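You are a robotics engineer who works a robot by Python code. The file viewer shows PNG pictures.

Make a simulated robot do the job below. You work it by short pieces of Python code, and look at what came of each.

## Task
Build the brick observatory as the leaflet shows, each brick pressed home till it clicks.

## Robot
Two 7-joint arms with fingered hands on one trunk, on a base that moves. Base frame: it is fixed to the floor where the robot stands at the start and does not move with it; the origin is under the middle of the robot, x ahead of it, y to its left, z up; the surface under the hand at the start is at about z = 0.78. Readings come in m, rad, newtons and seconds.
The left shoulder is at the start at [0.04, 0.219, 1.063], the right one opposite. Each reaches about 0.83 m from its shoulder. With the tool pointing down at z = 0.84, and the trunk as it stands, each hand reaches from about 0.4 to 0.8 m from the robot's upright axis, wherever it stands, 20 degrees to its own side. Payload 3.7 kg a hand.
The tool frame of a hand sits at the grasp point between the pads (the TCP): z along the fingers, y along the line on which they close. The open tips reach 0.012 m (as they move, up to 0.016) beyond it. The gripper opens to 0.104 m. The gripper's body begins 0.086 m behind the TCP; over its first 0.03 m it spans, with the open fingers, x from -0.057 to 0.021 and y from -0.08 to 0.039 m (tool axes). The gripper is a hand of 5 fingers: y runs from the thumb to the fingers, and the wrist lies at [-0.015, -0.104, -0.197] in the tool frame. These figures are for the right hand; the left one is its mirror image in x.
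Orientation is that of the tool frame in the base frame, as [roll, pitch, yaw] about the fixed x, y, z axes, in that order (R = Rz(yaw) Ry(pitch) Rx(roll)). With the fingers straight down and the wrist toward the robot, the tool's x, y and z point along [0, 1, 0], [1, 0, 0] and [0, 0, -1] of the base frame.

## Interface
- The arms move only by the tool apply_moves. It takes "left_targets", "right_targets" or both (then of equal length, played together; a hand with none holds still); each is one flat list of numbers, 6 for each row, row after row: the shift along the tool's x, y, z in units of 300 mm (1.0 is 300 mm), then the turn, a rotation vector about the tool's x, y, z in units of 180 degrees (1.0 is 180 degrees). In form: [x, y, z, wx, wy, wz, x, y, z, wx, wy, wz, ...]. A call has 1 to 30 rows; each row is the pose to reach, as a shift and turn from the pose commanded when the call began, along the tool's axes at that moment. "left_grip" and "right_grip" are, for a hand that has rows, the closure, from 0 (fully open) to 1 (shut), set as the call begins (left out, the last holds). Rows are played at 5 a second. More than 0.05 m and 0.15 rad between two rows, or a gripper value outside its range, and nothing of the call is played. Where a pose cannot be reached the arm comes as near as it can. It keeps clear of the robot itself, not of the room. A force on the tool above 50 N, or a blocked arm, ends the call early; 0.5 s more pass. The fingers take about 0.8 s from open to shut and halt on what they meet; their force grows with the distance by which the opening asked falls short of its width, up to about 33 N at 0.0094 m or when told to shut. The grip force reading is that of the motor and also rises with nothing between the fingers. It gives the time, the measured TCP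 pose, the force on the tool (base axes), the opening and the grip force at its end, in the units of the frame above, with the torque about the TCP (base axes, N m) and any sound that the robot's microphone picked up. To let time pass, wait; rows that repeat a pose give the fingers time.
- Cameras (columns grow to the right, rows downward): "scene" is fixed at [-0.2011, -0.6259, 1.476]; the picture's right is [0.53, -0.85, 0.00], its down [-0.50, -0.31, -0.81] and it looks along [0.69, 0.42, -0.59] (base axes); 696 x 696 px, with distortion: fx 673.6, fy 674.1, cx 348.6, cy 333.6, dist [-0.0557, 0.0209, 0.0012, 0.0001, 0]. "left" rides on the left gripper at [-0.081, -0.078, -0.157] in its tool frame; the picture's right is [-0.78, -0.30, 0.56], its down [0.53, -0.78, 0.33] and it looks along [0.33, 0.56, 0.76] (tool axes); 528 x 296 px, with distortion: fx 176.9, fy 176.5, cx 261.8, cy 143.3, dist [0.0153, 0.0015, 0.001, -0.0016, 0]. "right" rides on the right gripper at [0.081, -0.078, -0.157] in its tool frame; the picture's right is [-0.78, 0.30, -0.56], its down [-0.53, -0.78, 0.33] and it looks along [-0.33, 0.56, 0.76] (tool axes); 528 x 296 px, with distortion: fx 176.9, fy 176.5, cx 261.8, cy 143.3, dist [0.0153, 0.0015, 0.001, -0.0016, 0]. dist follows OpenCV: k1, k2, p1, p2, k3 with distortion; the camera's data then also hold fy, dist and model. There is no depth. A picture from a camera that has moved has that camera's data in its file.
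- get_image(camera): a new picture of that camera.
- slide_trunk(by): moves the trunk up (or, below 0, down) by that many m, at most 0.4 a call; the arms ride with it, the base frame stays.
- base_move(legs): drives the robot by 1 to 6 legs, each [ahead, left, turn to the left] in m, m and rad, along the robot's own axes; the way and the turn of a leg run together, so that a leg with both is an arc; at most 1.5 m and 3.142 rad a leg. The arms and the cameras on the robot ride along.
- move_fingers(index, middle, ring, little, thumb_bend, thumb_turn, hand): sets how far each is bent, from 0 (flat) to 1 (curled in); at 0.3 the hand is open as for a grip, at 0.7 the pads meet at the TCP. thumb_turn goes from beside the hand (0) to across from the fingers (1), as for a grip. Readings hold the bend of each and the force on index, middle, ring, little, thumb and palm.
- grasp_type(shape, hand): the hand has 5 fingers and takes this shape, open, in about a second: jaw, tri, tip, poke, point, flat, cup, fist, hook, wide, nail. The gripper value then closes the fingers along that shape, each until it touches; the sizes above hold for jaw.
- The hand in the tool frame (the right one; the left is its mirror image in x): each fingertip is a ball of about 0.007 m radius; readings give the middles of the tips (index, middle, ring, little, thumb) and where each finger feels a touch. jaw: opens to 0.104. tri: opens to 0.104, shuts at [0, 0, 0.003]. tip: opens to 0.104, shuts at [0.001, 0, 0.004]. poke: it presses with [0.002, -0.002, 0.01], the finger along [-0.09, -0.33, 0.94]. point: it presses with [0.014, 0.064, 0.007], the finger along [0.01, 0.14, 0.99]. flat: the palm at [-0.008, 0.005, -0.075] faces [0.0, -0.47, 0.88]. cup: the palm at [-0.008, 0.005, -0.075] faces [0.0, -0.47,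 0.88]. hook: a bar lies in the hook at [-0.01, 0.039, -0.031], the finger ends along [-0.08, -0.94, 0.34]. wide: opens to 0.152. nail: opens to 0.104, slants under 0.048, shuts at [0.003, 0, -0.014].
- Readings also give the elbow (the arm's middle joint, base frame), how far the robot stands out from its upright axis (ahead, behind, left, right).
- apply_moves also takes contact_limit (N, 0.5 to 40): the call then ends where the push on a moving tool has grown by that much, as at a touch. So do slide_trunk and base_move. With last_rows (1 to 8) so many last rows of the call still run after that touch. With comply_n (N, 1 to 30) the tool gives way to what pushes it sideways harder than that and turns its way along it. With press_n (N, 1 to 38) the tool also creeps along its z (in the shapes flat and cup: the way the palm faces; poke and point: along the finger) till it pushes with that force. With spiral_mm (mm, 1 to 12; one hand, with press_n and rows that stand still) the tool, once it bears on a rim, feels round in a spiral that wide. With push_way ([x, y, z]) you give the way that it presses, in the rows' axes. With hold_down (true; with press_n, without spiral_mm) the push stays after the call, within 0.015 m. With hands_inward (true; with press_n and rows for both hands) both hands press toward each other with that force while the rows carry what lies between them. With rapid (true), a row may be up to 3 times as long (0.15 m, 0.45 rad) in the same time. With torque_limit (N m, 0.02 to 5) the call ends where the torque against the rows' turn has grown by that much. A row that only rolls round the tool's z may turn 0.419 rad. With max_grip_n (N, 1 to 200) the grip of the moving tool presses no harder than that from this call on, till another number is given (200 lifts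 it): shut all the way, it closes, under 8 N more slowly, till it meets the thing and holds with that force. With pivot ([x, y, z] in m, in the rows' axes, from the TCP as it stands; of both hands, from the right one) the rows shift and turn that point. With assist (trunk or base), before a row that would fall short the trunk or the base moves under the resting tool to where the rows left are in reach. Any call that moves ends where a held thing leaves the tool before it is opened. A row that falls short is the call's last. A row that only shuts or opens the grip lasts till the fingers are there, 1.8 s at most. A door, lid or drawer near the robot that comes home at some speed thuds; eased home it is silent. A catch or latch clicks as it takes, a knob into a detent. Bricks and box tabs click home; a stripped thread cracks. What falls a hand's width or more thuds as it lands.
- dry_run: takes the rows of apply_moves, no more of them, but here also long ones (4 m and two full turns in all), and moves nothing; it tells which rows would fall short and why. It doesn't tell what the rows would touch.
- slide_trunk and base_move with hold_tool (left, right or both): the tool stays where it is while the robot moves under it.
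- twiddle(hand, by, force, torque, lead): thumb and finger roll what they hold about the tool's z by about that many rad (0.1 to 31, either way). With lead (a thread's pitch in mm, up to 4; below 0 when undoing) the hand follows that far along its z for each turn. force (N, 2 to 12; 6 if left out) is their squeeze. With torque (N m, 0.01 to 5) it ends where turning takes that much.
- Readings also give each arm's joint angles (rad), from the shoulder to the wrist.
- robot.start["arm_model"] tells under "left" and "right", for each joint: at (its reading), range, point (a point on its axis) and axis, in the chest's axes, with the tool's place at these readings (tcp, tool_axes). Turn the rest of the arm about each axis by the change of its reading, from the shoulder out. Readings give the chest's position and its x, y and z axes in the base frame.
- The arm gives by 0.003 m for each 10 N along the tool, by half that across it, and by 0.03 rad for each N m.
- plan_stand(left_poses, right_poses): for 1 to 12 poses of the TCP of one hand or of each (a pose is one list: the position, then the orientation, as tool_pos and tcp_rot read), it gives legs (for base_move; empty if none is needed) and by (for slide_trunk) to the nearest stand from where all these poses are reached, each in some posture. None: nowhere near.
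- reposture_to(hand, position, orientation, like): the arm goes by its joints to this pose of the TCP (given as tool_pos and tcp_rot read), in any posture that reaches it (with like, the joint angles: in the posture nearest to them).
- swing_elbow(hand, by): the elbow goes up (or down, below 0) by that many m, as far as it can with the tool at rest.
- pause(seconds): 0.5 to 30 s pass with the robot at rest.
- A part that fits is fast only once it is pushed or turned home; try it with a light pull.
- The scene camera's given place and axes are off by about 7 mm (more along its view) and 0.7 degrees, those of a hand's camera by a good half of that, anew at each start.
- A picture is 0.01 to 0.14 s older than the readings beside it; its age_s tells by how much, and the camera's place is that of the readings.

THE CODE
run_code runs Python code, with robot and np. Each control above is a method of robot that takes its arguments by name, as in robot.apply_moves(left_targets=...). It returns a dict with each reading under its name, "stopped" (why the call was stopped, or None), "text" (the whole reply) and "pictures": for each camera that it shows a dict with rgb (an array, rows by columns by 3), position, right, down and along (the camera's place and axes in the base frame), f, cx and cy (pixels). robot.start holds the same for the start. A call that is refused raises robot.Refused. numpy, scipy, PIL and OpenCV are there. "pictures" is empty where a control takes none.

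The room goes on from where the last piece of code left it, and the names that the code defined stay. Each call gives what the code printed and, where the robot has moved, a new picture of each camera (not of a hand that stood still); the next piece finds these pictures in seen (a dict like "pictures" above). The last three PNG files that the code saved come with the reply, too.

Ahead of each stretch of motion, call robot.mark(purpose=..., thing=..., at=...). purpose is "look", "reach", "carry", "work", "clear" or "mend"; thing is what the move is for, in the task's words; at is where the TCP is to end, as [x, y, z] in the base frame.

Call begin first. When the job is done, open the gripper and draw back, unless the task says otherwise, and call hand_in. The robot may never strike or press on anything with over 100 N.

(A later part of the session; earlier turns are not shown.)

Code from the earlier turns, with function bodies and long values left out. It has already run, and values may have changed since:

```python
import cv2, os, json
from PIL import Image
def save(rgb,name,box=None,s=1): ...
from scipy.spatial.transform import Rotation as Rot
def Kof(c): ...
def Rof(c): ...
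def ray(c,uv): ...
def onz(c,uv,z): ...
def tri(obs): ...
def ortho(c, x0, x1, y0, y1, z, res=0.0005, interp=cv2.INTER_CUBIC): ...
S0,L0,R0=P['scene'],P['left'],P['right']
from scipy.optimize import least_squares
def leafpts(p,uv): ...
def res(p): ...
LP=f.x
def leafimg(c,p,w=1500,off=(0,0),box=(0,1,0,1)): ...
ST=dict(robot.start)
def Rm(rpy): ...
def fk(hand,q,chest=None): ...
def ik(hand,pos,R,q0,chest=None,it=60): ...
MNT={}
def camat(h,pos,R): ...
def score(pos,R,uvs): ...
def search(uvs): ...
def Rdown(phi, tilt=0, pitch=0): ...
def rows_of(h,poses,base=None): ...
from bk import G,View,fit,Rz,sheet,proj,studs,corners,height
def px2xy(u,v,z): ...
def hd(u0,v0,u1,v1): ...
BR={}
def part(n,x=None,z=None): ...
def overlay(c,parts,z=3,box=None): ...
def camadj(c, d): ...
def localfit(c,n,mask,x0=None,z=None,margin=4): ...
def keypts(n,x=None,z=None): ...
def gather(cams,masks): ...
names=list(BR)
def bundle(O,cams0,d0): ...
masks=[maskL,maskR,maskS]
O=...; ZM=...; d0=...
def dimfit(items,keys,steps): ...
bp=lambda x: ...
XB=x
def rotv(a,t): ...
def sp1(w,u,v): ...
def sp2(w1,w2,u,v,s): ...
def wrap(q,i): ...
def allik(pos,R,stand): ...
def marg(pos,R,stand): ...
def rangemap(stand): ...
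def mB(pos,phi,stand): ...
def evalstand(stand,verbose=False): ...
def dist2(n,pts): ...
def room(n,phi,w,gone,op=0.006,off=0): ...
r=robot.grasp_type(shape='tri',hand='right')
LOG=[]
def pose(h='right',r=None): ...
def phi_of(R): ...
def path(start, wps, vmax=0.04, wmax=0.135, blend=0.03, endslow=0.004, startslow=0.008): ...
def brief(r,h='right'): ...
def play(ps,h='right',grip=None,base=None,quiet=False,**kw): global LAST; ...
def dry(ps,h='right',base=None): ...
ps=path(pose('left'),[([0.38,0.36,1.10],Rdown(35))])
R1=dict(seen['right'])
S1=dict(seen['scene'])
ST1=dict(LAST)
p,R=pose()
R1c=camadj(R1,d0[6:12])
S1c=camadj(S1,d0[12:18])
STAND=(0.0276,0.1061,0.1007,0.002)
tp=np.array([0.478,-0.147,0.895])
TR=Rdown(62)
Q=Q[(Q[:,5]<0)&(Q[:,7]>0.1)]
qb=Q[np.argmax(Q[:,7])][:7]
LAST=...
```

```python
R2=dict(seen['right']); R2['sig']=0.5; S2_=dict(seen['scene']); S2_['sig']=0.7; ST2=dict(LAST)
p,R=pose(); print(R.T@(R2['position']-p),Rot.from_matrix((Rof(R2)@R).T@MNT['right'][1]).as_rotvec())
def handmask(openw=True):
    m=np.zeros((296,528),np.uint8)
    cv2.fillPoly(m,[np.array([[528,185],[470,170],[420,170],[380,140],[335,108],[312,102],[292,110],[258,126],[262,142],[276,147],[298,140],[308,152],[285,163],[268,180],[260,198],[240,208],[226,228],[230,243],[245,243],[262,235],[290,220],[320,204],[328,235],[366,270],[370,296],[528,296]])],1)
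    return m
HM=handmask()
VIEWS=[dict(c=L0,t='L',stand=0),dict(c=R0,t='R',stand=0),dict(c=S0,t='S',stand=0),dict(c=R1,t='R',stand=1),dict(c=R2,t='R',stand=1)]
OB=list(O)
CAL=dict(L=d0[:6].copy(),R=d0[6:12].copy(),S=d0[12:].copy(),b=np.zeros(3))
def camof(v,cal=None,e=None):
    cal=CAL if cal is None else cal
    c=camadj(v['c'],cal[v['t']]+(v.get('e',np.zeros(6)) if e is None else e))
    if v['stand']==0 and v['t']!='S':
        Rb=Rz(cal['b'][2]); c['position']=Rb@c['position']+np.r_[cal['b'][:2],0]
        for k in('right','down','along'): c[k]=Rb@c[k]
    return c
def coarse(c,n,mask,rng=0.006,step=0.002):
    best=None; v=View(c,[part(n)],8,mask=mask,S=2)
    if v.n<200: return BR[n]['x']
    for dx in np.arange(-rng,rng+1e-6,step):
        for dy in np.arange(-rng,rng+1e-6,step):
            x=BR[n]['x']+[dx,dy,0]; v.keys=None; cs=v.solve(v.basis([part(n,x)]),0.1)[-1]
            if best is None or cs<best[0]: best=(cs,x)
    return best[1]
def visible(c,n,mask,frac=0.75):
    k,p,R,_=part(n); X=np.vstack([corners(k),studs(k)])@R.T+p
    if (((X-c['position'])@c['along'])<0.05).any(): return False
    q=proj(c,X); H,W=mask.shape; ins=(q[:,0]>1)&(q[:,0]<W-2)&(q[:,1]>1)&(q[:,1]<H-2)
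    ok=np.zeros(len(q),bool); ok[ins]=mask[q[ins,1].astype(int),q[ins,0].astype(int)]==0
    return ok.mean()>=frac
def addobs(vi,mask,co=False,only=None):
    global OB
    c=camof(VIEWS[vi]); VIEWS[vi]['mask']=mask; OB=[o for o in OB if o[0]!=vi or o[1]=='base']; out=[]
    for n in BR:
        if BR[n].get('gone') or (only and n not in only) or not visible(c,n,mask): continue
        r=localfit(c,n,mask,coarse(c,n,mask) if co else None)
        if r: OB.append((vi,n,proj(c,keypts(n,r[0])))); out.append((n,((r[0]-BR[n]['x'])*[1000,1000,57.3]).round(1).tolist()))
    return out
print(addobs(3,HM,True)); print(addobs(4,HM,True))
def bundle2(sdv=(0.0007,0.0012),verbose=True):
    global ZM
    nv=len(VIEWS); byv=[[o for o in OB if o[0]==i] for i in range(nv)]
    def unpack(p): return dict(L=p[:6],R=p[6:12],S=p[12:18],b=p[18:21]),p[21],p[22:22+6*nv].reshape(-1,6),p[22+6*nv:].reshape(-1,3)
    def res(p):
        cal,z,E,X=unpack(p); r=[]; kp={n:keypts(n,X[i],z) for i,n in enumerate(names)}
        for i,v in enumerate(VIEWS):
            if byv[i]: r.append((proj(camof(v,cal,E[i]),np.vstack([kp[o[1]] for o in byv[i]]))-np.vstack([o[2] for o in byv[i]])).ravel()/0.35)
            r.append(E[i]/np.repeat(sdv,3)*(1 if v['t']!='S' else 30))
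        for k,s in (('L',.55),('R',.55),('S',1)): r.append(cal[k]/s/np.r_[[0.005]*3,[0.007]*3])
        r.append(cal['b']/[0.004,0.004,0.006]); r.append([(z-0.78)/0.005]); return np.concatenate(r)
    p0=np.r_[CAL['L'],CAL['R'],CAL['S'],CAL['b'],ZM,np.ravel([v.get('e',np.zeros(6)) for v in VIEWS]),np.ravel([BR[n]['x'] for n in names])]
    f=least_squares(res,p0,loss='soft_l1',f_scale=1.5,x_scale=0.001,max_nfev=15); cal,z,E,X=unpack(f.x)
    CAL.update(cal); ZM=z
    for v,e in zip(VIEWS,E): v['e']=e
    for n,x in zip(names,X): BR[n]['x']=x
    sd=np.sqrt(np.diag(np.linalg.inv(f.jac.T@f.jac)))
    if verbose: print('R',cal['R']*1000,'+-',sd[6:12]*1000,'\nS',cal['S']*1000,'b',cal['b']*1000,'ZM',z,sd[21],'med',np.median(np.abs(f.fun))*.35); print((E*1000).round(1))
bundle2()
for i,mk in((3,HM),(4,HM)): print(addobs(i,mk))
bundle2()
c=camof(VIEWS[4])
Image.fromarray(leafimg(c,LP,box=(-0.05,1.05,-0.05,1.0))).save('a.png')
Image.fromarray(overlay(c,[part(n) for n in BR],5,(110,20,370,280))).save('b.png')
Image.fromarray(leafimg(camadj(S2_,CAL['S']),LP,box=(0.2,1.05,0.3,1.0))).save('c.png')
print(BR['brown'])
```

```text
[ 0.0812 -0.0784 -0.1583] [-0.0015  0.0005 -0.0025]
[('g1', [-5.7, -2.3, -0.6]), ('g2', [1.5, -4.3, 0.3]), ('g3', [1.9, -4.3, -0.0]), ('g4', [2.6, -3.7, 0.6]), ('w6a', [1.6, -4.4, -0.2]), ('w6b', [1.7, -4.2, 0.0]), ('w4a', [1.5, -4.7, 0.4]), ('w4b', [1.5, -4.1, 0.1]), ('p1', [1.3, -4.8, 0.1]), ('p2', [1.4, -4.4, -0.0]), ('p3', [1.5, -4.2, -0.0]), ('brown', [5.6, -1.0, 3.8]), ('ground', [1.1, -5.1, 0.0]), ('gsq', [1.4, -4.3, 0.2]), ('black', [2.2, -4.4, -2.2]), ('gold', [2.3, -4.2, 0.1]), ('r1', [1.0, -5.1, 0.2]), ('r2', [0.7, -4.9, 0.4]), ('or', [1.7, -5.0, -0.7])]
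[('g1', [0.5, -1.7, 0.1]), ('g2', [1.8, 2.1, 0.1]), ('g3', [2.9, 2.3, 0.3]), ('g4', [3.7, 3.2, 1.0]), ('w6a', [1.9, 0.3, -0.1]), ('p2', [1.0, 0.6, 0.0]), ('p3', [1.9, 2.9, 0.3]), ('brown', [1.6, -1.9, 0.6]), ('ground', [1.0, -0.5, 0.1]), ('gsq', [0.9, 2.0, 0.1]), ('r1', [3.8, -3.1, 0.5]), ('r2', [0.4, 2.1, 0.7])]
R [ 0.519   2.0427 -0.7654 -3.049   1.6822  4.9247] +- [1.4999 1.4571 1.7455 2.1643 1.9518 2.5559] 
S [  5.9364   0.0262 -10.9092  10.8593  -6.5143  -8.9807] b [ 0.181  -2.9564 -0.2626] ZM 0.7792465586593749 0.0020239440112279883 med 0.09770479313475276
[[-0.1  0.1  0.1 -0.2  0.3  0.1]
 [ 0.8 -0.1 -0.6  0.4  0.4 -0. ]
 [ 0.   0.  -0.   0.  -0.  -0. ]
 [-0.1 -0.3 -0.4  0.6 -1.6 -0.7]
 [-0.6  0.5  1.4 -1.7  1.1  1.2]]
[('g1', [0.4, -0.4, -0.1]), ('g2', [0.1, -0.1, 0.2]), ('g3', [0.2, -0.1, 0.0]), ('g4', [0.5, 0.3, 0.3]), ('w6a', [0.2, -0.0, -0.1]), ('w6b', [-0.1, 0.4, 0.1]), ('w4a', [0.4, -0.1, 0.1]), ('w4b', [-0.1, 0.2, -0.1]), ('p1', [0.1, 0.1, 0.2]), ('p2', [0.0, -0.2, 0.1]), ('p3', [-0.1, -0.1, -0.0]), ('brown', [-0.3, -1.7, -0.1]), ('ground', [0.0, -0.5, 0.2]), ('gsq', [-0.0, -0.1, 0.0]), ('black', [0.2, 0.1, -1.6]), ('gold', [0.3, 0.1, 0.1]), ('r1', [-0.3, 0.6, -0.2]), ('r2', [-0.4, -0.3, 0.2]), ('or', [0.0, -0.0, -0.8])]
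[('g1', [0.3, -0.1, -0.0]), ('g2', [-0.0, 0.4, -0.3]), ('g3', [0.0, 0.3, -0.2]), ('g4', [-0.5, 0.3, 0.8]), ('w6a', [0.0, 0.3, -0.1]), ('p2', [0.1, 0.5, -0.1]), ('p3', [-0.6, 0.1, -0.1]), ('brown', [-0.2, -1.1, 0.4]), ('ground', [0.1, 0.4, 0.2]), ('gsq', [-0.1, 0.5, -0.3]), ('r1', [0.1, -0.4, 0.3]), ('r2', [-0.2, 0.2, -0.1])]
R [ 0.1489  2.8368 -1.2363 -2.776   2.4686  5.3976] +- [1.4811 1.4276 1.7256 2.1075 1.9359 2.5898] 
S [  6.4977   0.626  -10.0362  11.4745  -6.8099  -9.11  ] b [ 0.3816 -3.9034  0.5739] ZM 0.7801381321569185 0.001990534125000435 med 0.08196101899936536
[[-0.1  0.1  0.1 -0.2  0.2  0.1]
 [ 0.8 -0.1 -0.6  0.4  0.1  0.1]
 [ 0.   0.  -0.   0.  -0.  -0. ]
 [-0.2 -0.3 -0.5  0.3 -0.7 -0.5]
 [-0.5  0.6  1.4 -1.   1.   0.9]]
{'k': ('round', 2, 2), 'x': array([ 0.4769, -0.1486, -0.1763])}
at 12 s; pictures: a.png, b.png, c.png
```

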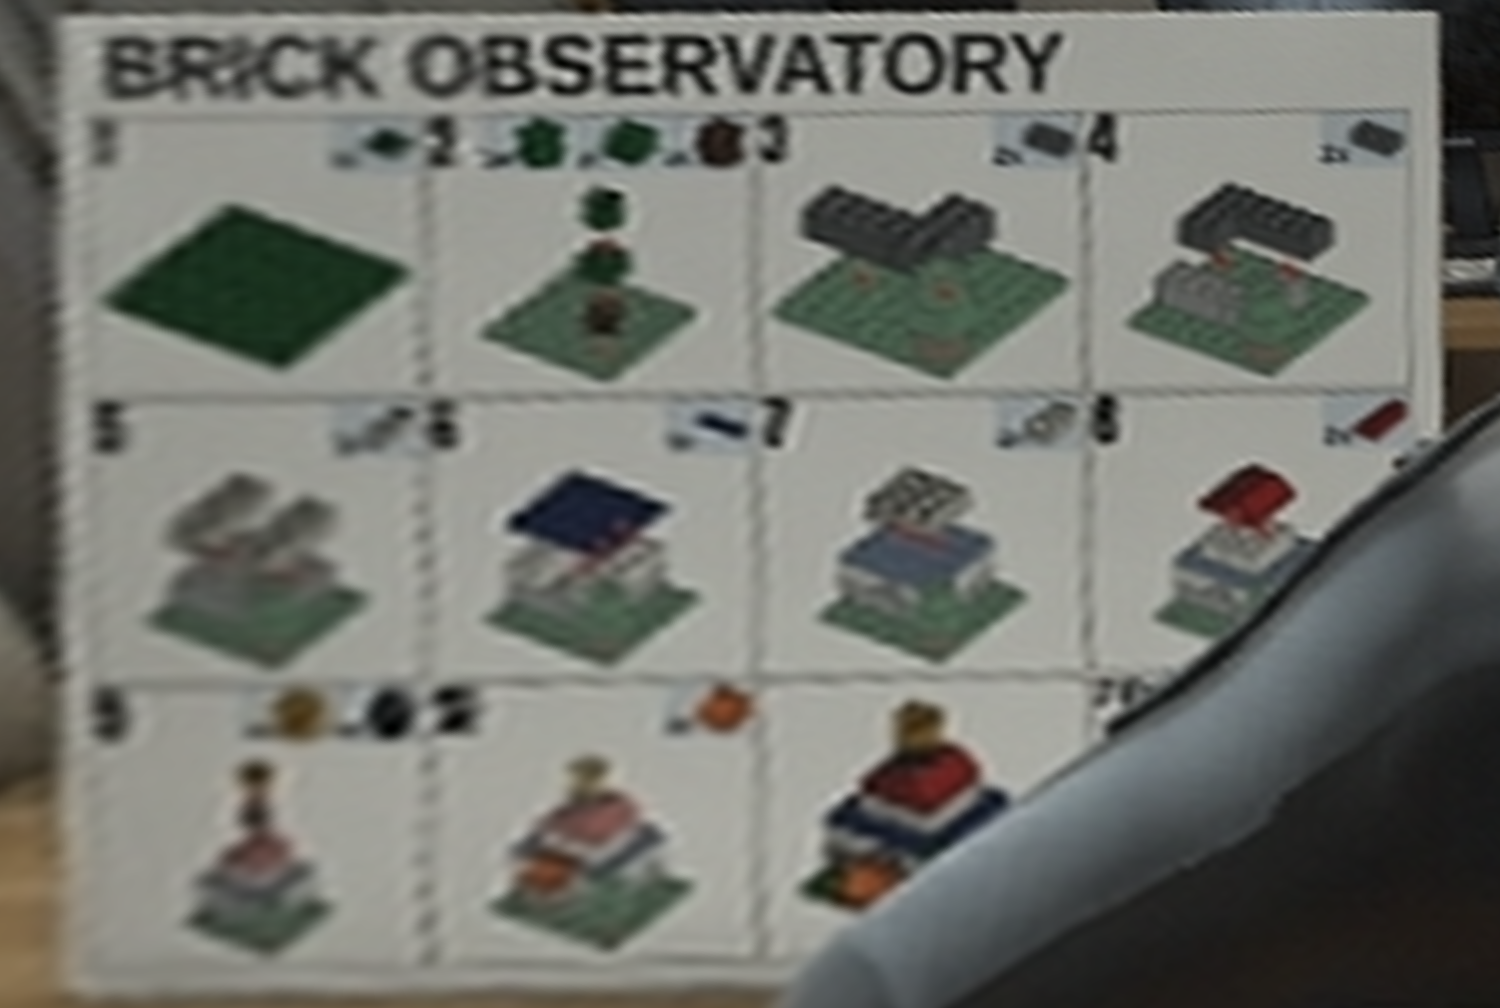

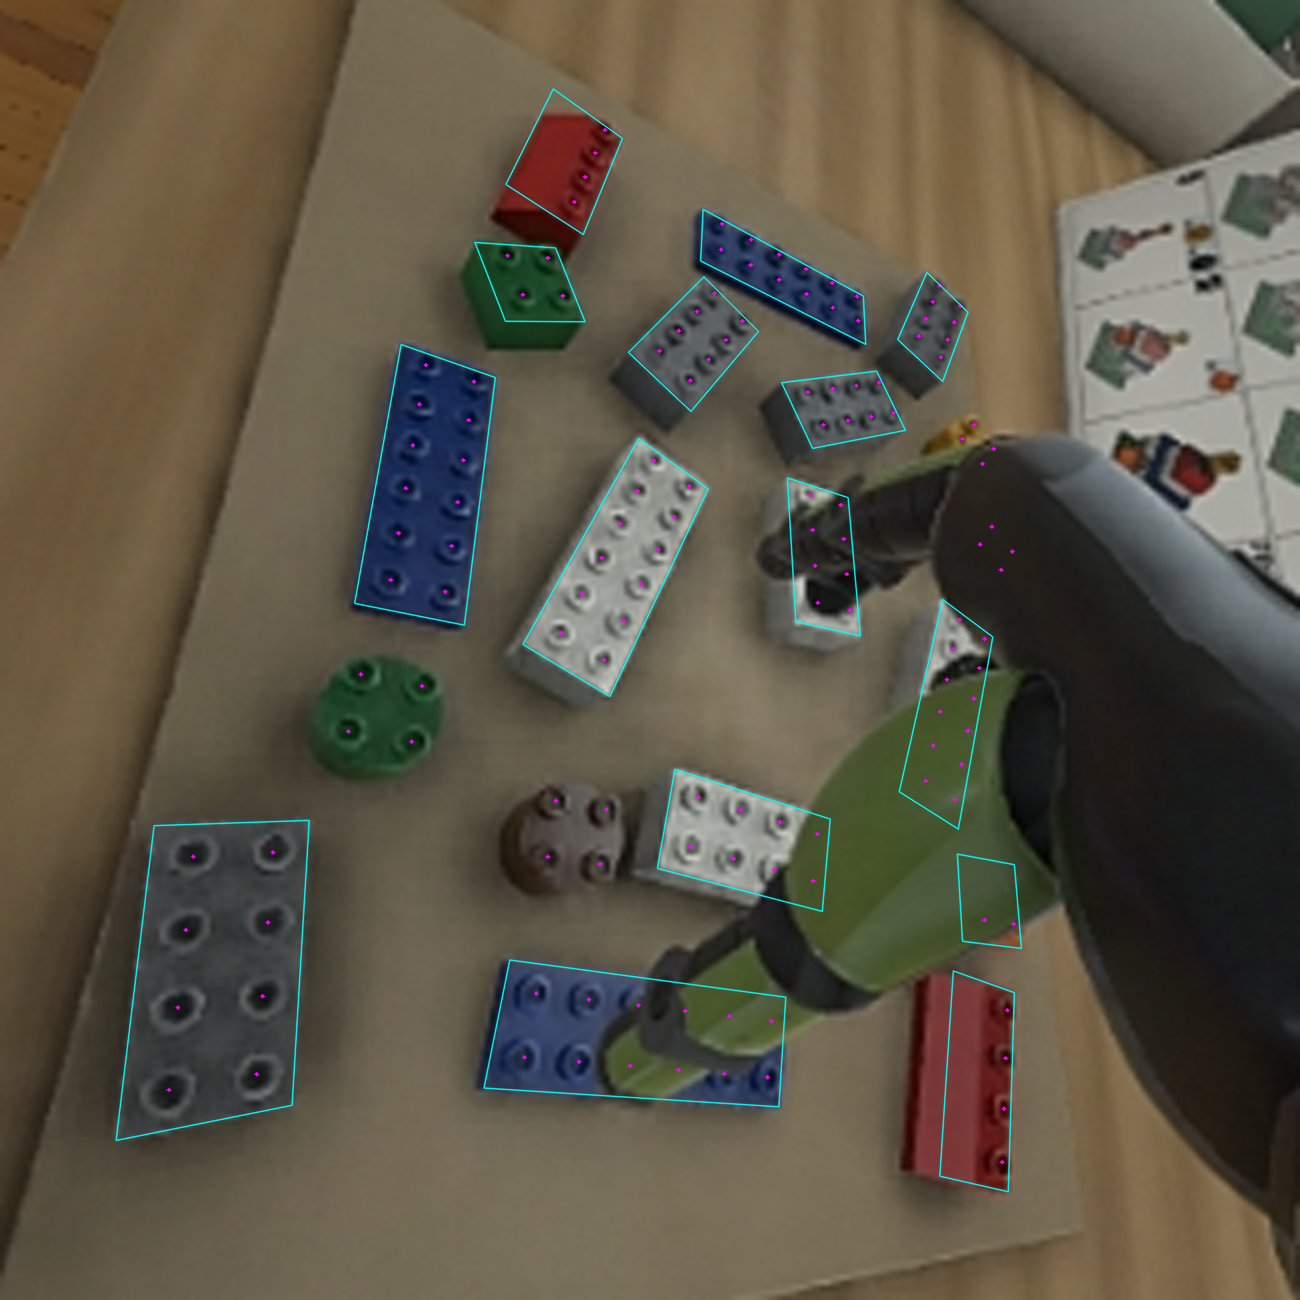

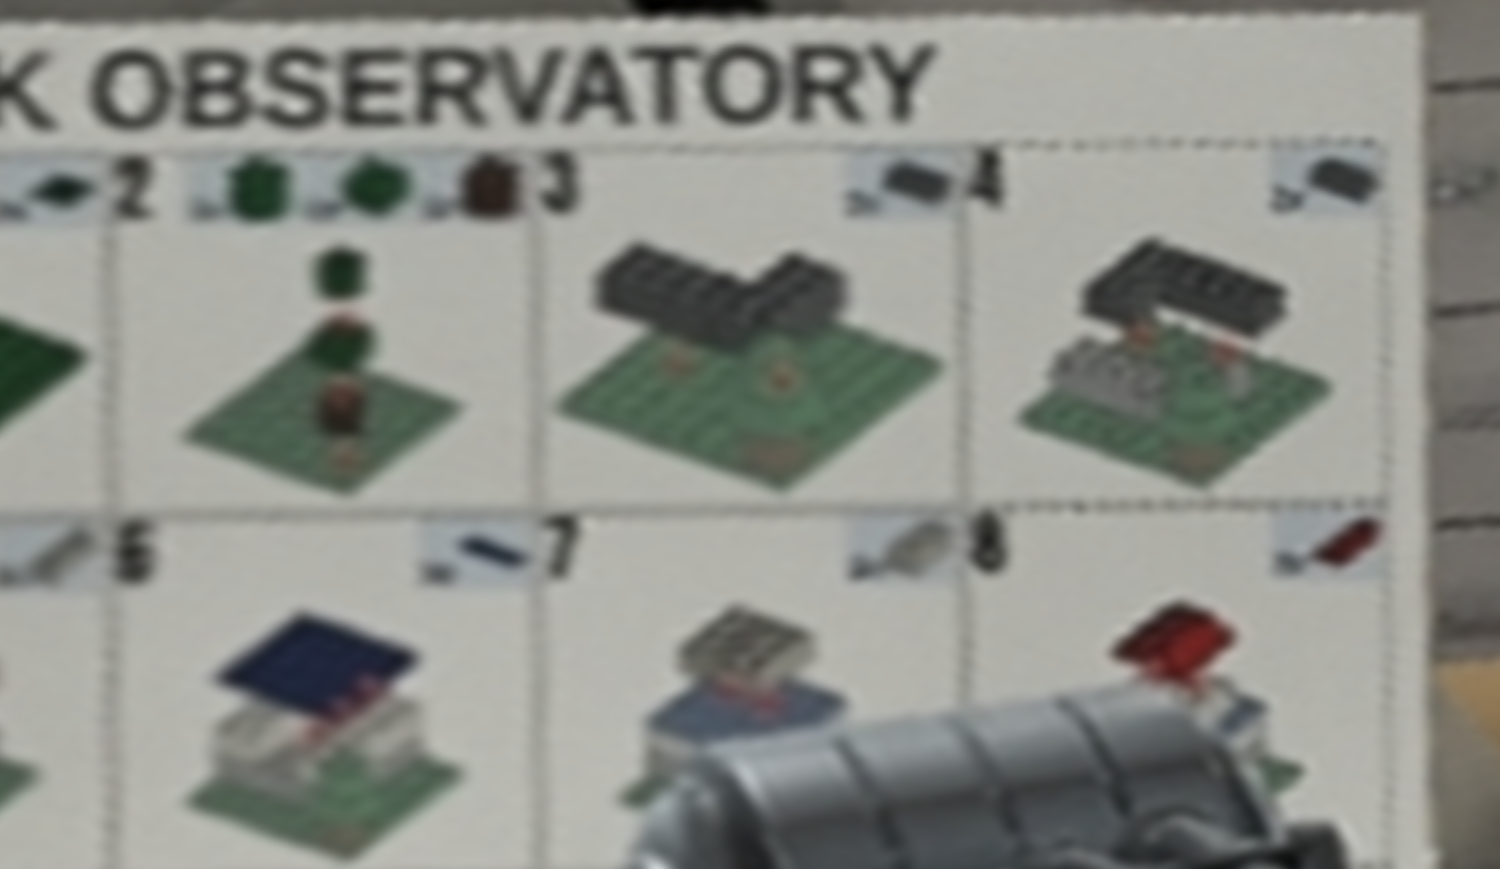

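```python
b=BR['brown']['x']
play(path(pose(),[([b[0],b[1]-0.0005,0.826],Rdown(63))]),grip=0.58)
print(LAST['right_fingertips'],LAST['right_bend'])
def snap(cam='right'):
    c=dict(robot.get_image(camera=cam)['pictures'][cam]); c['sig']=0.5 if cam=='right' else 0.7; return c
R3=snap(); p,R=pose(); print(R.T@(R3['position']-p))
save(R3['rgb'],'a.png',(130,60,370,280),6)
```

```text
t=14.0 stop=None pos=[ 0.4771 -0.1479  0.8292] phi=62.58 tilt=[ 0.09 -0.11] F=[0.6, -0.2, -0.1] T=[0.0, -0.01, -0.02] w=0.043 gf=0.2 ff=[0.0, 0.0, 0.1, 0.1, 0.0, 0.0] q=[1.792, 1.374, -1.953, 1.932, 1.901, -0.834, -0.602] el=[0.2025, -0.4077, 1.0749]
    right joints allow a turn about the tool's z of : [2.967, -2.793]
[[0.0089, 0.0292, 0.0043], [-0.0093, 0.0282, 0.0038], [-0.0245, -0.0072, -0.0548], [-0.0367, -0.0083, -0.0622], [-0.0004, -0.0296, 0.0031]] [0.53, 0.54, 0.95, 0.96, 0.54, 1.0]
[ 0.0816 -0.0786 -0.1557]
at 14 s; pictures: scene, right, a.png
```

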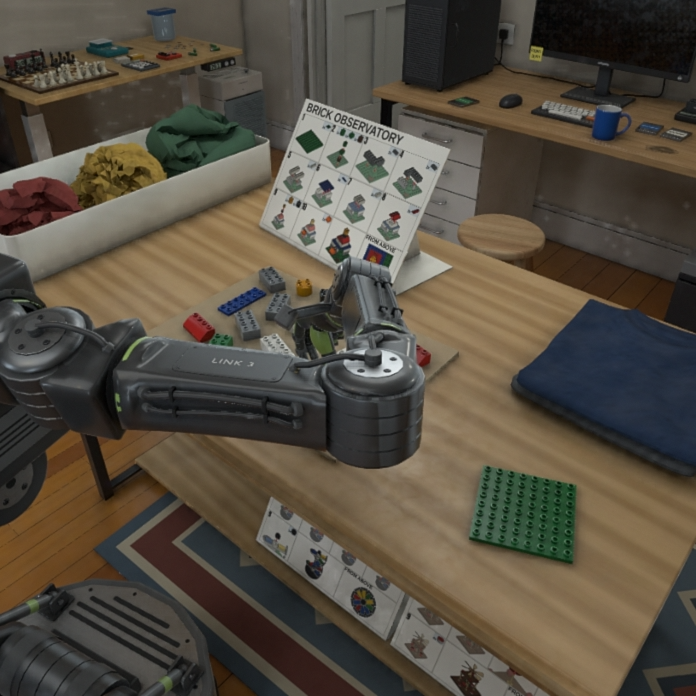

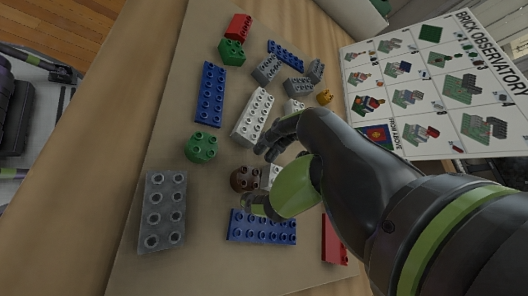

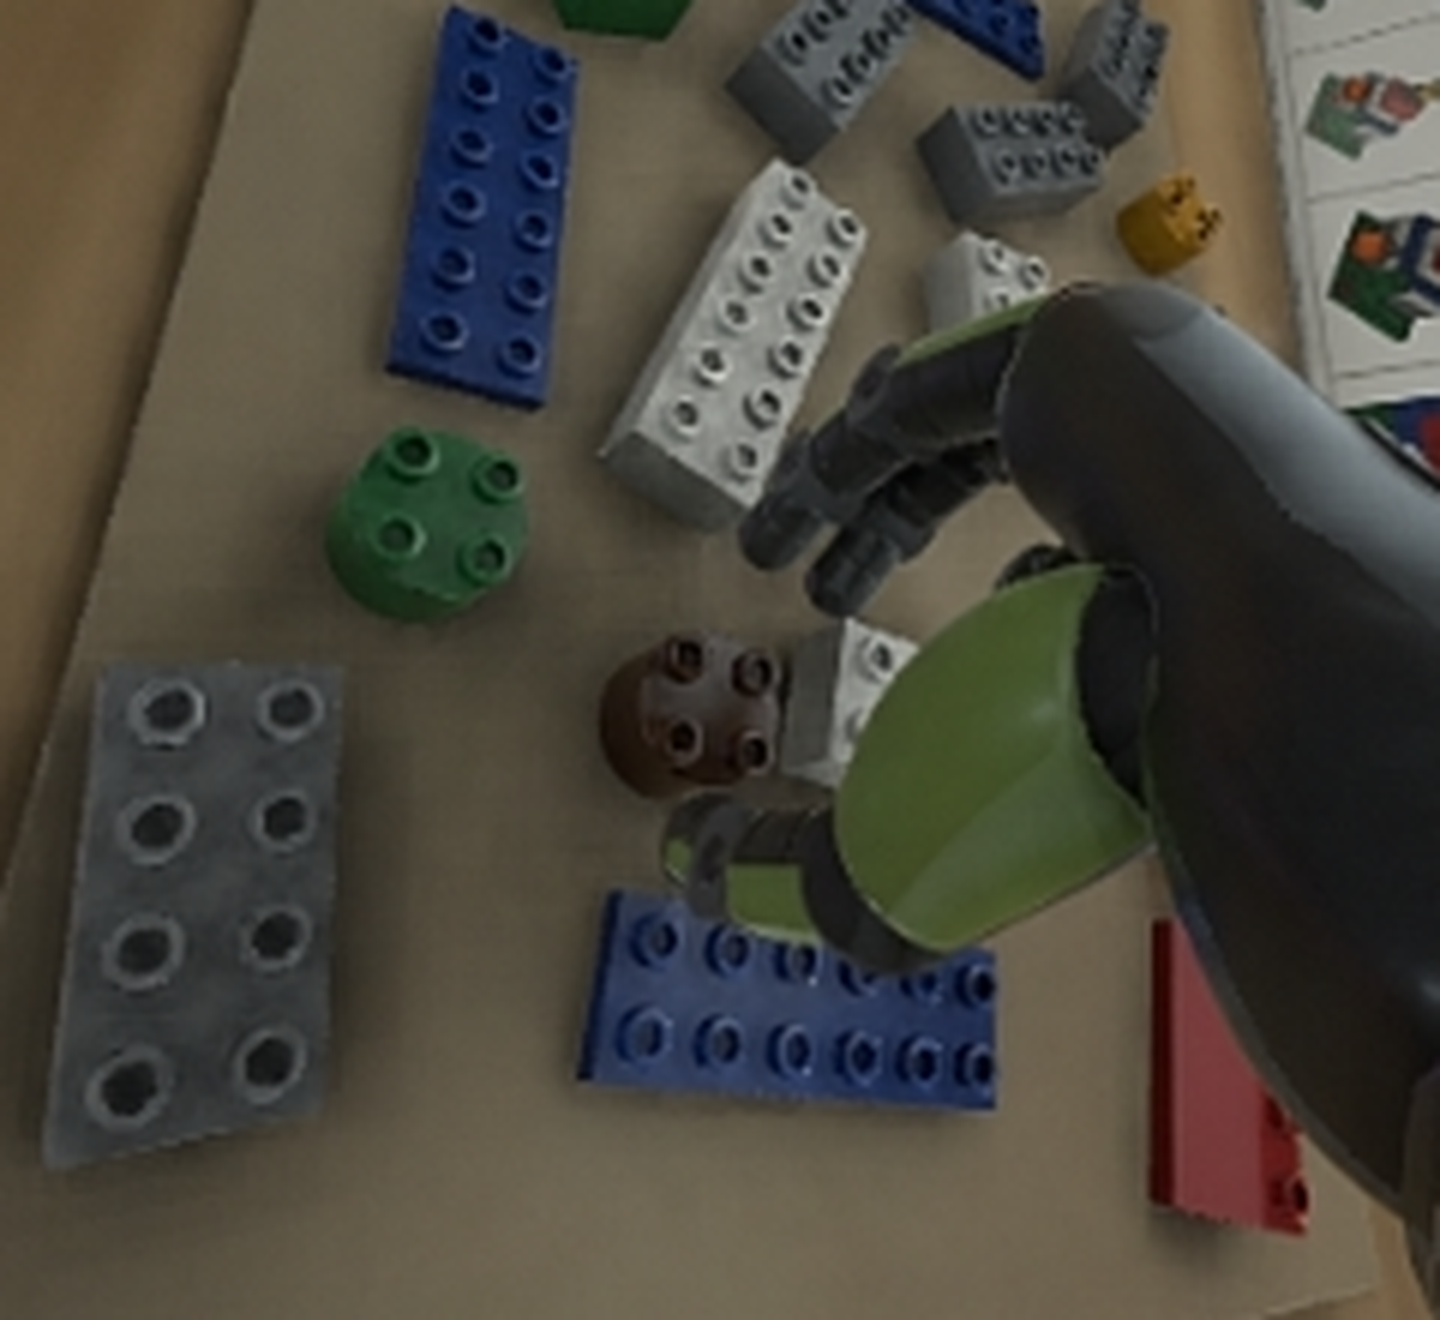

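```python
MN=(np.array([0.0812,-0.0787,-0.1575]),None)
MN=(MN[0],Rot.from_matrix([MNT['right'][1],Rof(R1)@Rm(ST1['right_tcp_rot']),Rof(R2)@Rm(ST2['right_tcp_rot']),Rof(R3)@pose()[1]]).mean().as_matrix())
def cam_from_tool(c,p,R):
    c=dict(c); c['position']=p+R@MN[0]; c['right'],c['down'],c['along']=MN[1]@R.T; return c
def tool_from_cam(c):
    R=Rof(c).T@MN[1]; return c['position']-R@MN[0],R
def avg(ps,w=None):
    w=np.ones(len(ps)) if w is None else np.array(w,float); w=w/w.sum()
    return sum(wi*p for wi,(p,R) in zip(w,ps)),Rot.from_matrix([R for p,R in ps]).mean(w).as_matrix()
# commanded pose, tracked through the rows
p2,Rr2=pose('right',ST2); tgt=(np.array([b[0],b[1]-0.0005,0.826]),Rdown(63))
C=dict(p=tp+TR@Rr2.T@(tgt[0]-p2),R=TR@Rr2.T@tgt[1],n=6.)
print(C['p'],phi_of(C['R']),pose()[0],tool_from_cam(R3)[0],phi_of(tool_from_cam(R3)[1]))
def diffp(a,b): return np.r_[(a[0]-b[0])*1000,np.degrees(Rot.from_matrix(a[1]@b[1].T).as_rotvec())].round(2)
print(diffp(pose(),(C['p'],C['R'])),diffp(tool_from_cam(R3),(C['p'],C['R'])))
print(diffp(pose('right',ST2),(tp,TR)),diffp(tool_from_cam(R2),(tp,TR)))
def toolcam(c): return camadj(cam_from_tool(c,np.zeros(3),np.eye(3)),CAL['R'])
def handmask(r=None):
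    r=LAST if r is None else r
    m=np.zeros((296,528),np.uint8); ct=toolcam(R3); T=proj(ct,np.array(r['right_fingertips'])); t=(0.1023-r['right_grip_width'])/(0.1023-0.043)
    cv2.fillPoly(m,[np.array([[528,185],[470,170],[420,170],[380,140],[335,108],[312,103],[298,112],[294,130],[294,158],[308,152],[320,200],[328,235],[366,270],[370,296],[528,296]])],1)
    A=np.array([[312,153],[290,160],[272,174],[262,197],[268,213],[285,221],[322,201]]); B=np.array([[312,153],[294,155],[275,172],[267,193],[265,213],[281,224],[322,200]])
    cv2.fillPoly(m,[np.round(A+t*(B-A)).astype(np.int32)],1)
    I=lambda q:tuple(np.round(q).astype(int).tolist())
    def poly(pts,w):
        for a,b in zip(pts[:-1],pts[1:]): cv2.line(m,I(a),I(b),1,w)
    mix=lambda a,b:np.array(a)+t*(np.array(b)-np.array(a))
    poly([T[4],mix([250,224],[250,205]),mix([272,207],[272,205])],23)
    poly([T[0],mix([281,123],[279,126]),[302,116]],16); poly([T[1],mix([288,132],[284,140]),[298,132]],15)
    return m
def view_now(c=None,cmd=True):
    c=snap() if c is None else c
    src=[pose(),tool_from_cam(c)]+([(C['p'],C['R'])] if cmd else []); return cam_from_tool(c,*avg(src,[1,1]+([min(C['n'],2.5)] if cmd else [])))
VIEWS[4]['c']=cam_from_tool(R2,*avg([pose('right',ST2),tool_from_cam(R2),(tp,TR)],[1,1,2.5]))
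VIEWS[3]['c']=cam_from_tool(R1,*avg([pose('right',ST1),tool_from_cam(R1)]))
VIEWS[1]['c']=cam_from_tool(R0,*avg([pose('right',ST),tool_from_cam(R0)]))
VIEWS.append(dict(c=view_now(R3),t='R',stand=1))
OB=[o for o in OB if not(o[1]=='brown' and o[0] in(0,1,2))]
print(addobs(5,handmask())); bundle2()
print(addobs(5,handmask())); 
for i in (1,2): addobs(i,masks[i])
bundle2()
c=camof(VIEWS[5]); im=overlay(c,[part(n) for n in BR],6,(130,60,370,280)); mk=cv2.resize(handmask()[60:280,130:370],None,fx=6,fy=6,interpolation=0)
im[(mk>0)&(cv2.erode(mk,np.ones((3,3),np.uint8))==0)]=(255,255,0)
for q in proj(toolcam(R3),np.array(LAST['right_fingertips'])[[0,1,4]]): cv2.circle(im,tuple(np.round((q-[130,60]+.5)*6).astype(int).tolist()),39,(255,0,0),1)
Image.fromarray(im).save('a.png')
print(BR['brown'],room('brown',63,0.032,[],op=0.0055))
```

```text
[ 0.476  -0.1485  0.8271] 62.93699387846374 [ 0.4771 -0.1479  0.8292] [ 0.477  -0.148   0.8275] 62.543713334443524
[ 1.11  0.59  2.1   0.    0.13 -0.36] [ 0.99  0.45  0.39 -0.13  0.06 -0.39]
[ 1.1  -0.8  -1.1   0.14  0.19  0.06] [ 1.   -0.12 -0.32  0.22  0.23  0.17]
[('g1', [-0.1, -0.6, 0.0]), ('g2', [0.5, 2.6, 0.3]), ('g3', [1.4, 2.4, 0.1]), ('g4', [1.0, 3.0, 0.4]), ('w6a', [0.2, 1.2, 0.4]), ('p1', [1.0, -0.7, -0.0]), ('p2', [-0.1, 1.2, 0.2]), ('p3', [-0.1, 3.3, -0.1]), ('brown', [0.9, -0.4, -0.4]), ('ground', [0.2, 0.5, 0.2]), ('gsq', [-0.1, 2.5, -0.7]), ('gold', [1.5, 3.2, -1.4]), ('r2', [-0.2, 3.2, 0.2])]
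R [ 0.8236  2.7874 -0.3479 -1.9086  2.3798  6.05  ] +- [1.407  1.3548 1.6688 2.0013 1.7097 2.5139] 
S [  7.653    0.1162 -10.2778  11.4046  -7.7475  -9.3704] b [-0.1474 -2.5333  0.8448] ZM 0.780041538391713 0.001963505208880792 med 0.08717684580962269
[[-0.1  0.1  0.1 -0.2  0.3  0. ]
 [ 0.9 -0.2 -0.9  0.3 -0.2  0.1]
 [ 0.   0.  -0.   0.  -0.  -0. ]
 [ 0.3 -0.4 -1.6  0.5 -0.7 -0.9]
 [-0.2  0.8  1.   0.5 -0.2 -0.2]
 [-1.2  0.1  1.3 -2.4  1.7  1.9]]
[('g1', [0.1, -0.1, -0.2]), ('g2', [0.2, 0.3, 0.1]), ('g3', [0.2, -0.2, -0.3]), ('g4', [-0.2, -0.1, 0.1]), ('w6a', [0.0, 0.2, 0.0]), ('p1', [0.0, -0.2, -0.1]), ('p2', [0.1, 0.1, -0.0]), ('p3', [-0.4, 0.1, -0.3]), ('brown', [0.1, 0.1, -0.4]), ('ground', [0.2, 0.1, -0.2]), ('gsq', [0.0, 0.4, -0.4]), ('gold', [-0.0, 0.1, -0.8]), ('r2', [0.1, 0.3, -0.0])]
R [ 0.9523  3.1373 -0.1887 -1.3821  2.6351  6.5407] +- [1.3937 1.3403 1.647  1.9747 1.736  2.5083] 
S [  6.9613  -0.3894 -10.0665  11.3992  -6.8687 -10.3202] b [-0.0186 -2.3733  0.5601] ZM 0.7806642824606143 0.0019448390663230903 med 0.07667842726320373
[[-0.1  0.1  0.1 -0.1  0.2  0. ]
 [ 0.8 -0.2 -0.8  0.3 -0.2  0.1]
 [ 0.  -0.  -0.   0.  -0.  -0. ]
 [ 0.3 -0.3 -1.5  0.5 -0.6 -0.8]
 [-0.1  0.8  0.9  0.6 -0.2 -0.1]
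 [-1.1  0.   1.2 -2.4  1.9  1.6]]
{'k': ('round', 2, 2), 'x': array([ 0.4776, -0.149 , -0.1767])} {'thumb': '0:p1', 'index': '10:w6a', 'mid': '7:w4a', 'ring': '-10:w4a', 'ringopen': '17:w4a'}
at 14 s; pictures: a.png
```

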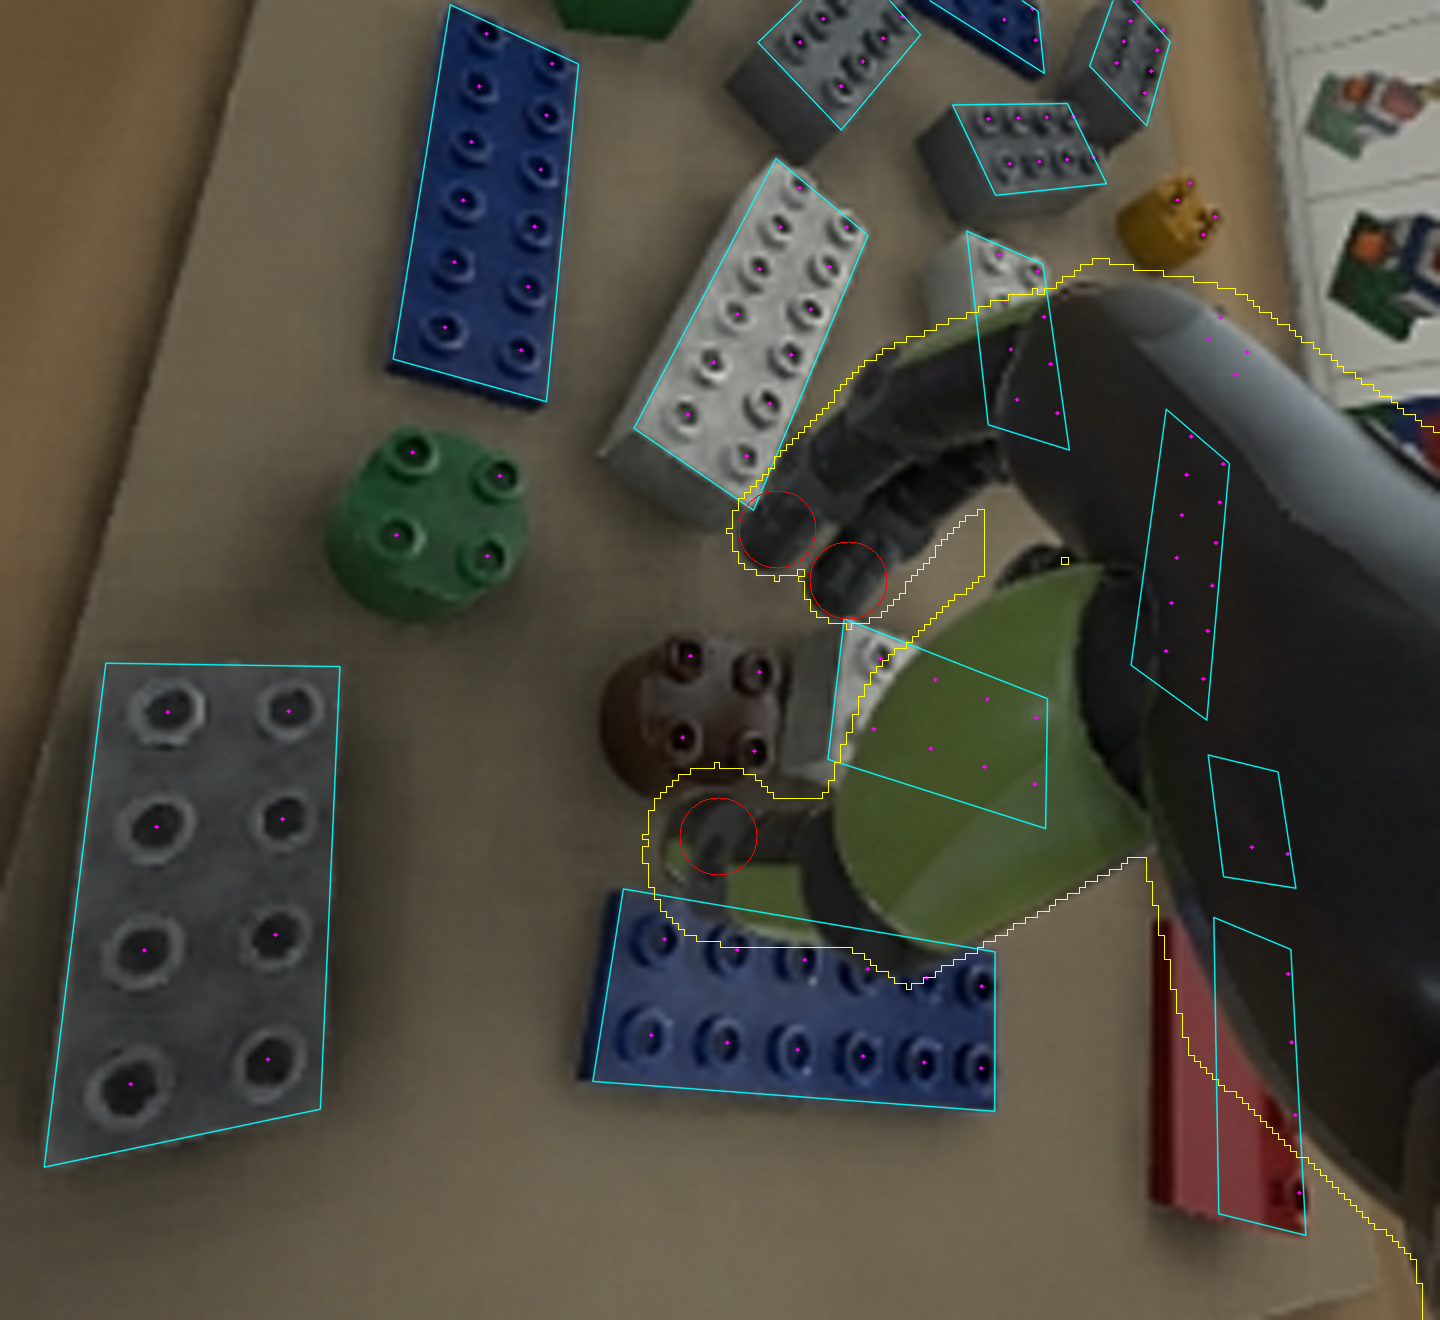

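```python
def true_tool(c):
    # tool pose implied by a corrected camera
    ct=toolcam(c); R=Rof(c).T@Rof(ct); return c['position']-R@ct['position'],R
TP=true_tool(camof(VIEWS[5])); print(TP[0],phi_of(TP[1]))
b=BR['brown']['x']; GP=(np.array([b[0],b[1],ZM+0.0168]),Rdown(59))
ps=path(TP,[(GP[0]+[0,0,0.016],GP[1]),GP],vmax=0.01,endslow=0.003,startslow=0.005,blend=0.005); print(len(ps))
r=play(ps,base=TP,contact_limit=5)
if not r['stopped']:
    Rg0=snap(); print(LAST['right_fingertips'])
    r=play([GP],base=GP,grip=1.0); print(r['text'])
    Rg1=snap()
    sheet([cv2.resize(c['rgb'][120:240,200:330],None,fx=6,fy=6,interpolation=cv2.INTER_CUBIC) for c in(Rg0,Rg1)],'a.png',1700)
```

```text
[ 0.4765 -0.1482  0.8262] 62.58807981242525
4
t=15.8 stop=None pos=[ 0.478  -0.1491  0.7983] phi=59.60 tilt=[0.09 0.11] F=[-0.8, 0.8, 6.0] T=[0.01, -0.01, 0.0] w=0.0431 gf=0.2 ff=[0.1, 0.0, 0.0, 0.1, 0.0, 0.1] q=[1.728, 1.37, -1.977, 1.929, 1.848, -0.742, -0.56] el=[0.2022, -0.4067, 1.0705]
    right joints allow a turn about the tool's z of : [2.967, -2.793]
[[0.0089, 0.0292, 0.0043], [-0.0093, 0.0282, 0.0038], [-0.0245, -0.0072, -0.0548], [-0.0367, -0.0083, -0.0622], [-0.0004, -0.0296, 0.0031]]
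t=16.5 stop=None pos=[ 0.4778 -0.149   0.7984] phi=59.66 tilt=[0.21 0.06] F=[0.4, -0.2, 8.4] T=[-0.05, 0.04, -0.01] w=0.0293 gf=0.1 ff=[0.1, 0.0, 0.0, 0.0, 0.1, 0.1] q=[1.73, 1.368, -1.977, 1.929, 1.847, -0.745, -0.557] el=[0.2015, -0.4056, 1.0691]
    left_mean force : [-0.46, -0.01, -0.18]
    right_mean force : [0.55, 0.05, 4.47]
    right joints allow a turn about the tool's z of : [2.967, -2.793]
time: 16.5
left_tool_pos: [0.3671, 0.504, 1.1]
left_tcp_rot: [-3.14, 0.0, 2.28]
left_wrist_force: [0.3, -0.9, -0.4]
left_mean force: [-0.46, -0.01, -0.18]
left_torque: [0.02, -0.03, 0.0]
left_grip_width: 0.1037
left_grip_force: 0.1
left_shape: jaw
left_bend: [0.3, 0.3, 0.3, 0.3, 0.3, 0.97]
left_finger forces: [0.0, 0.0, 0.0, 0.0, 0.0, 0.0]
left_fingertips: [[-0.0052, 0.0578, 0.003], [0.0111, 0.0587, 0.0044], [0.0284, 0.0601, 0.0001], [0.0432, 0.057, -0.0186], [0.0002, -0.0597, 0.0022]]
left_joint angles: [2.344, 1.244, -1.583, 2.056, 1.471, -1.96, 1.264]
left_elbow: [0.1024, 0.6269, 1.1511]
right_tool_pos: [0.4778, -0.149, 0.7984]
right_tcp_rot: [-3.138, -0.001, 2.612]
right_wrist_force: [0.4, -0.2, 8.4]
right_mean force: [0.55, 0.05, 4.47]
right_torque: [-0.05, 0.04, -0.01]
right_grip_width: 0.0293
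right_grip_force: 0.1
right_shape: tri
right_bend: [0.59, 0.59, 0.95, 0.96, 0.58, 1.0]
right_finger forces: [0.1, 0.0, 0.0, 0.0, 0.1, 0.1]
right_fingertips: [[0.0094, 0.0208, 0.0041], [-0.0076, 0.021, 0.0044], [-0.0245, -0.0072, -0.0548], [-0.0367, -0.0083, -0.0622], [-0.0009, -0.0226, 0.0033]]
right_joint angles: [1.73, 1.368, -1.977, 1.929, 1.847, -0.745, -0.557]
right_elbow: [0.2015, -0.4056, 1.0691]
right joints allow a turn about the tool's z of: [2.967, -2.793]
trunk travel left (down, up): [-0.3, 0.172]
robot x, y, heading: [0.028, 0.1071, 0.103]
stands out: [0.486, 0.398, 0.58, 0.594]
chest position: [0.0282, 0.1068, 1.0649]
chest axes: [[0.9949, 0.1004, -0.0001], [-0.1004, 0.9949, -0.0002], [0.0001, 0.0002, 1.0]]
at 16 s; pictures: scene, right, a.png
```

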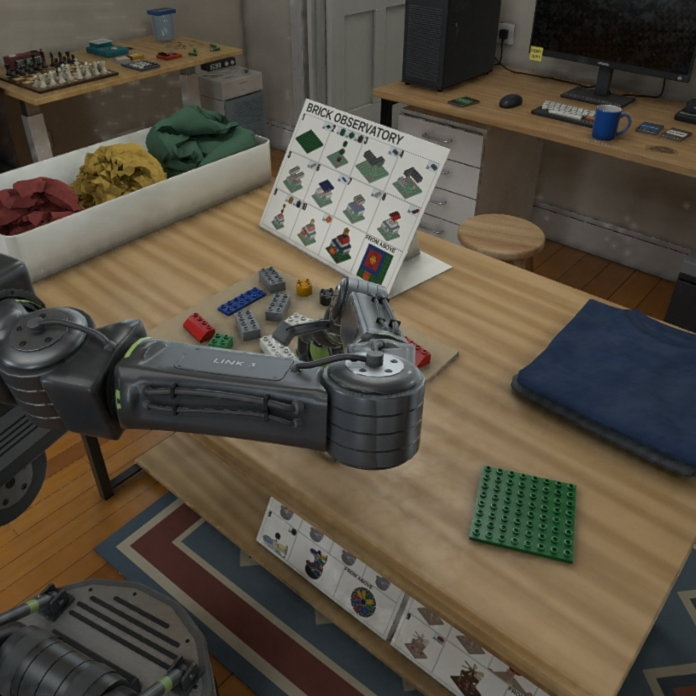

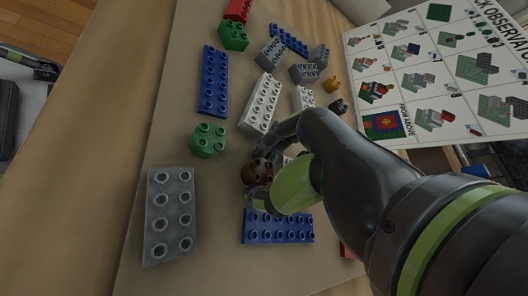

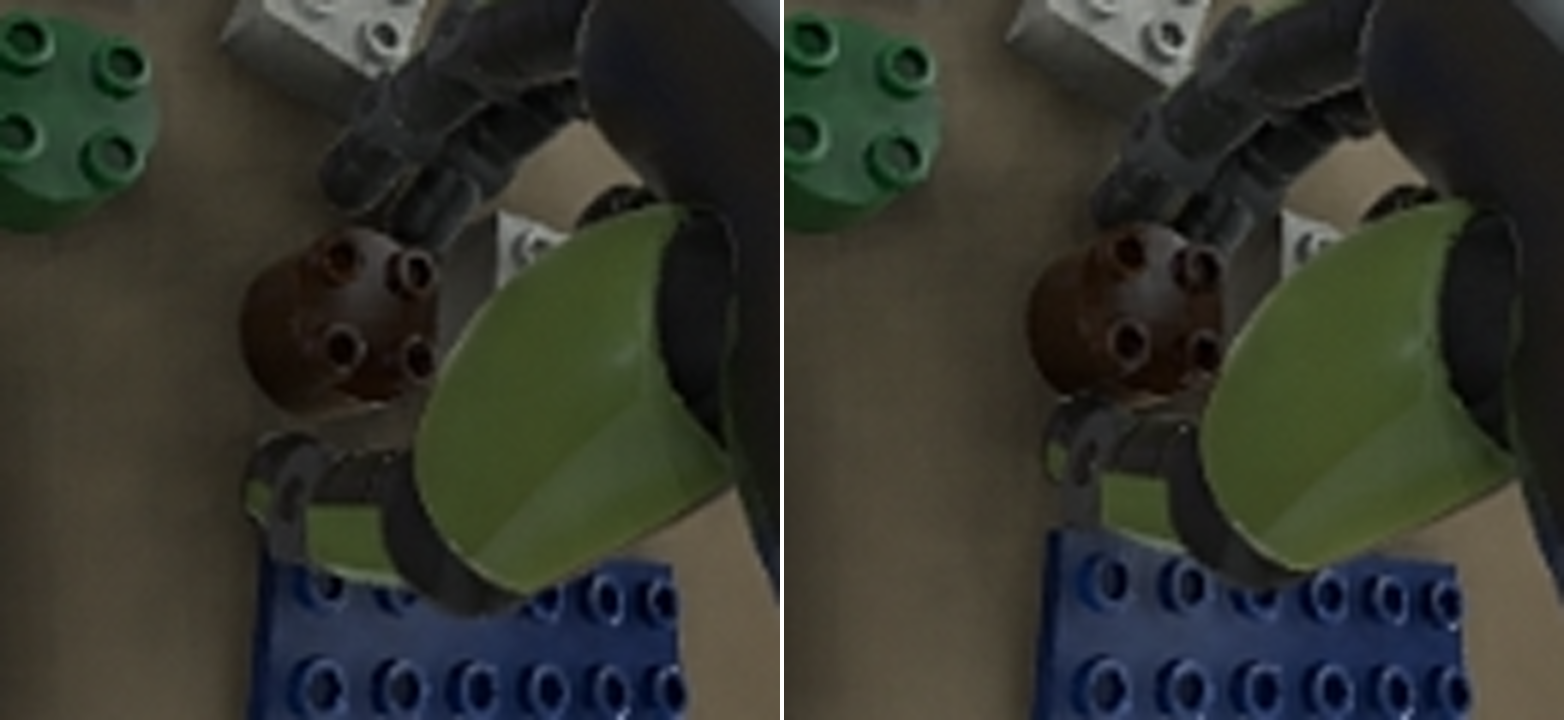

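```python
r=robot.get_image(camera='right'); print({k:v for k,v in r.items() if k not in('pictures','text') and not k.startswith('left')})
VIEWS.append(dict(c=cam_from_tool(Rg0,*avg([pose('right',LOG[-2]),tool_from_cam(Rg0)])),t='R',stand=1))
print(addobs(6,handmask(LOG[-2]))); bundle2(); print(addobs(6,handmask(LOG[-2]))); bundle2()
print(true_tool(camof(VIEWS[6]))[0],ZM)
```

```text
{'stopped': None, 'taken': ''}
[('g1', [1.0, -0.4, 0.0]), ('g2', [2.5, 1.2, 0.2]), ('g3', [2.6, 0.7, 0.1]), ('g4', [2.2, 0.7, 0.5]), ('w6a', [2.3, 1.1, 0.3]), ('p2', [1.9, 0.8, 0.1]), ('p3', [2.2, 1.6, -0.1]), ('brown', [2.3, -0.2, -0.2]), ('ground', [1.9, 0.2, -0.0]), ('gsq', [2.1, 1.6, -0.1]), ('gold', [2.0, 0.7, -1.3])]
R [ 0.5456  3.0517  0.0157 -0.9685  3.5486  6.4316] +- [1.3702 1.3441 1.6314 1.9151 1.5518 2.4792] 
S [  7.3504  -0.6463 -10.3838  11.3251  -7.1447 -10.3531] b [-0.0797 -2.3131  0.5153] ZM 0.780581857808924 0.0019304605902615945 med 0.07775397874439705
[[-0.1  0.   0.1 -0.2  0.3  0. ]
 [ 1.1 -0.2 -1.2  0.3 -0.4  0.2]
 [ 0.  -0.  -0.   0.  -0.  -0. ]
 [ 0.4 -0.4 -2.   0.5 -0.7 -0.8]
 [ 0.2  0.8  0.8  0.4 -0.3 -0.2]
 [-0.6 -0.   1.1 -3.   1.3  1.5]
 [-1.4  0.1  0.4  0.3  0.6 -0. ]]
[('g1', [0.3, -0.0, 0.0]), ('g2', [0.1, 0.0, 0.1]), ('g3', [0.1, -0.0, 0.3]), ('g4', [0.0, 0.1, 0.4]), ('w6a', [0.2, 0.5, 0.1]), ('p2', [0.2, 0.1, 0.1]), ('p3', [0.1, 0.4, -0.1]), ('brown', [0.2, 0.1, 0.0]), ('ground', [0.2, 0.0, -0.1]), ('gsq', [0.2, 0.4, 0.2]), ('gold', [-0.8, 0.1, -0.9])]
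R [ 0.5467  3.0708 -0.1031 -1.0483  3.7465  6.3595] +- [1.3647 1.3268 1.6203 1.9041 1.5475 2.4667] 
S [  7.2323  -0.6027  -9.7305  11.5074  -7.0699 -10.5533] b [-0.0427 -2.37    0.795 ] ZM 0.7808878433815721 0.0019175673436440202 med 0.07271619350345304
[[-0.1  0.   0.1 -0.1  0.3  0. ]
 [ 1.  -0.2 -1.1  0.4 -0.4  0.3]
 [ 0.  -0.  -0.   0.  -0.  -0. ]
 [ 0.4 -0.4 -1.8  0.7 -0.8 -0.9]
 [ 0.3  0.8  0.9  0.6 -0.3 -0.4]
 [-0.5  0.   1.2 -2.6  1.2  1.4]
 [-1.5  0.1  0.2 -0.1  0.8  0.2]]
[ 0.4772 -0.1493  0.7984] 0.7808878433815721
at 16 s; pictures: none, as the robot has not moved
```

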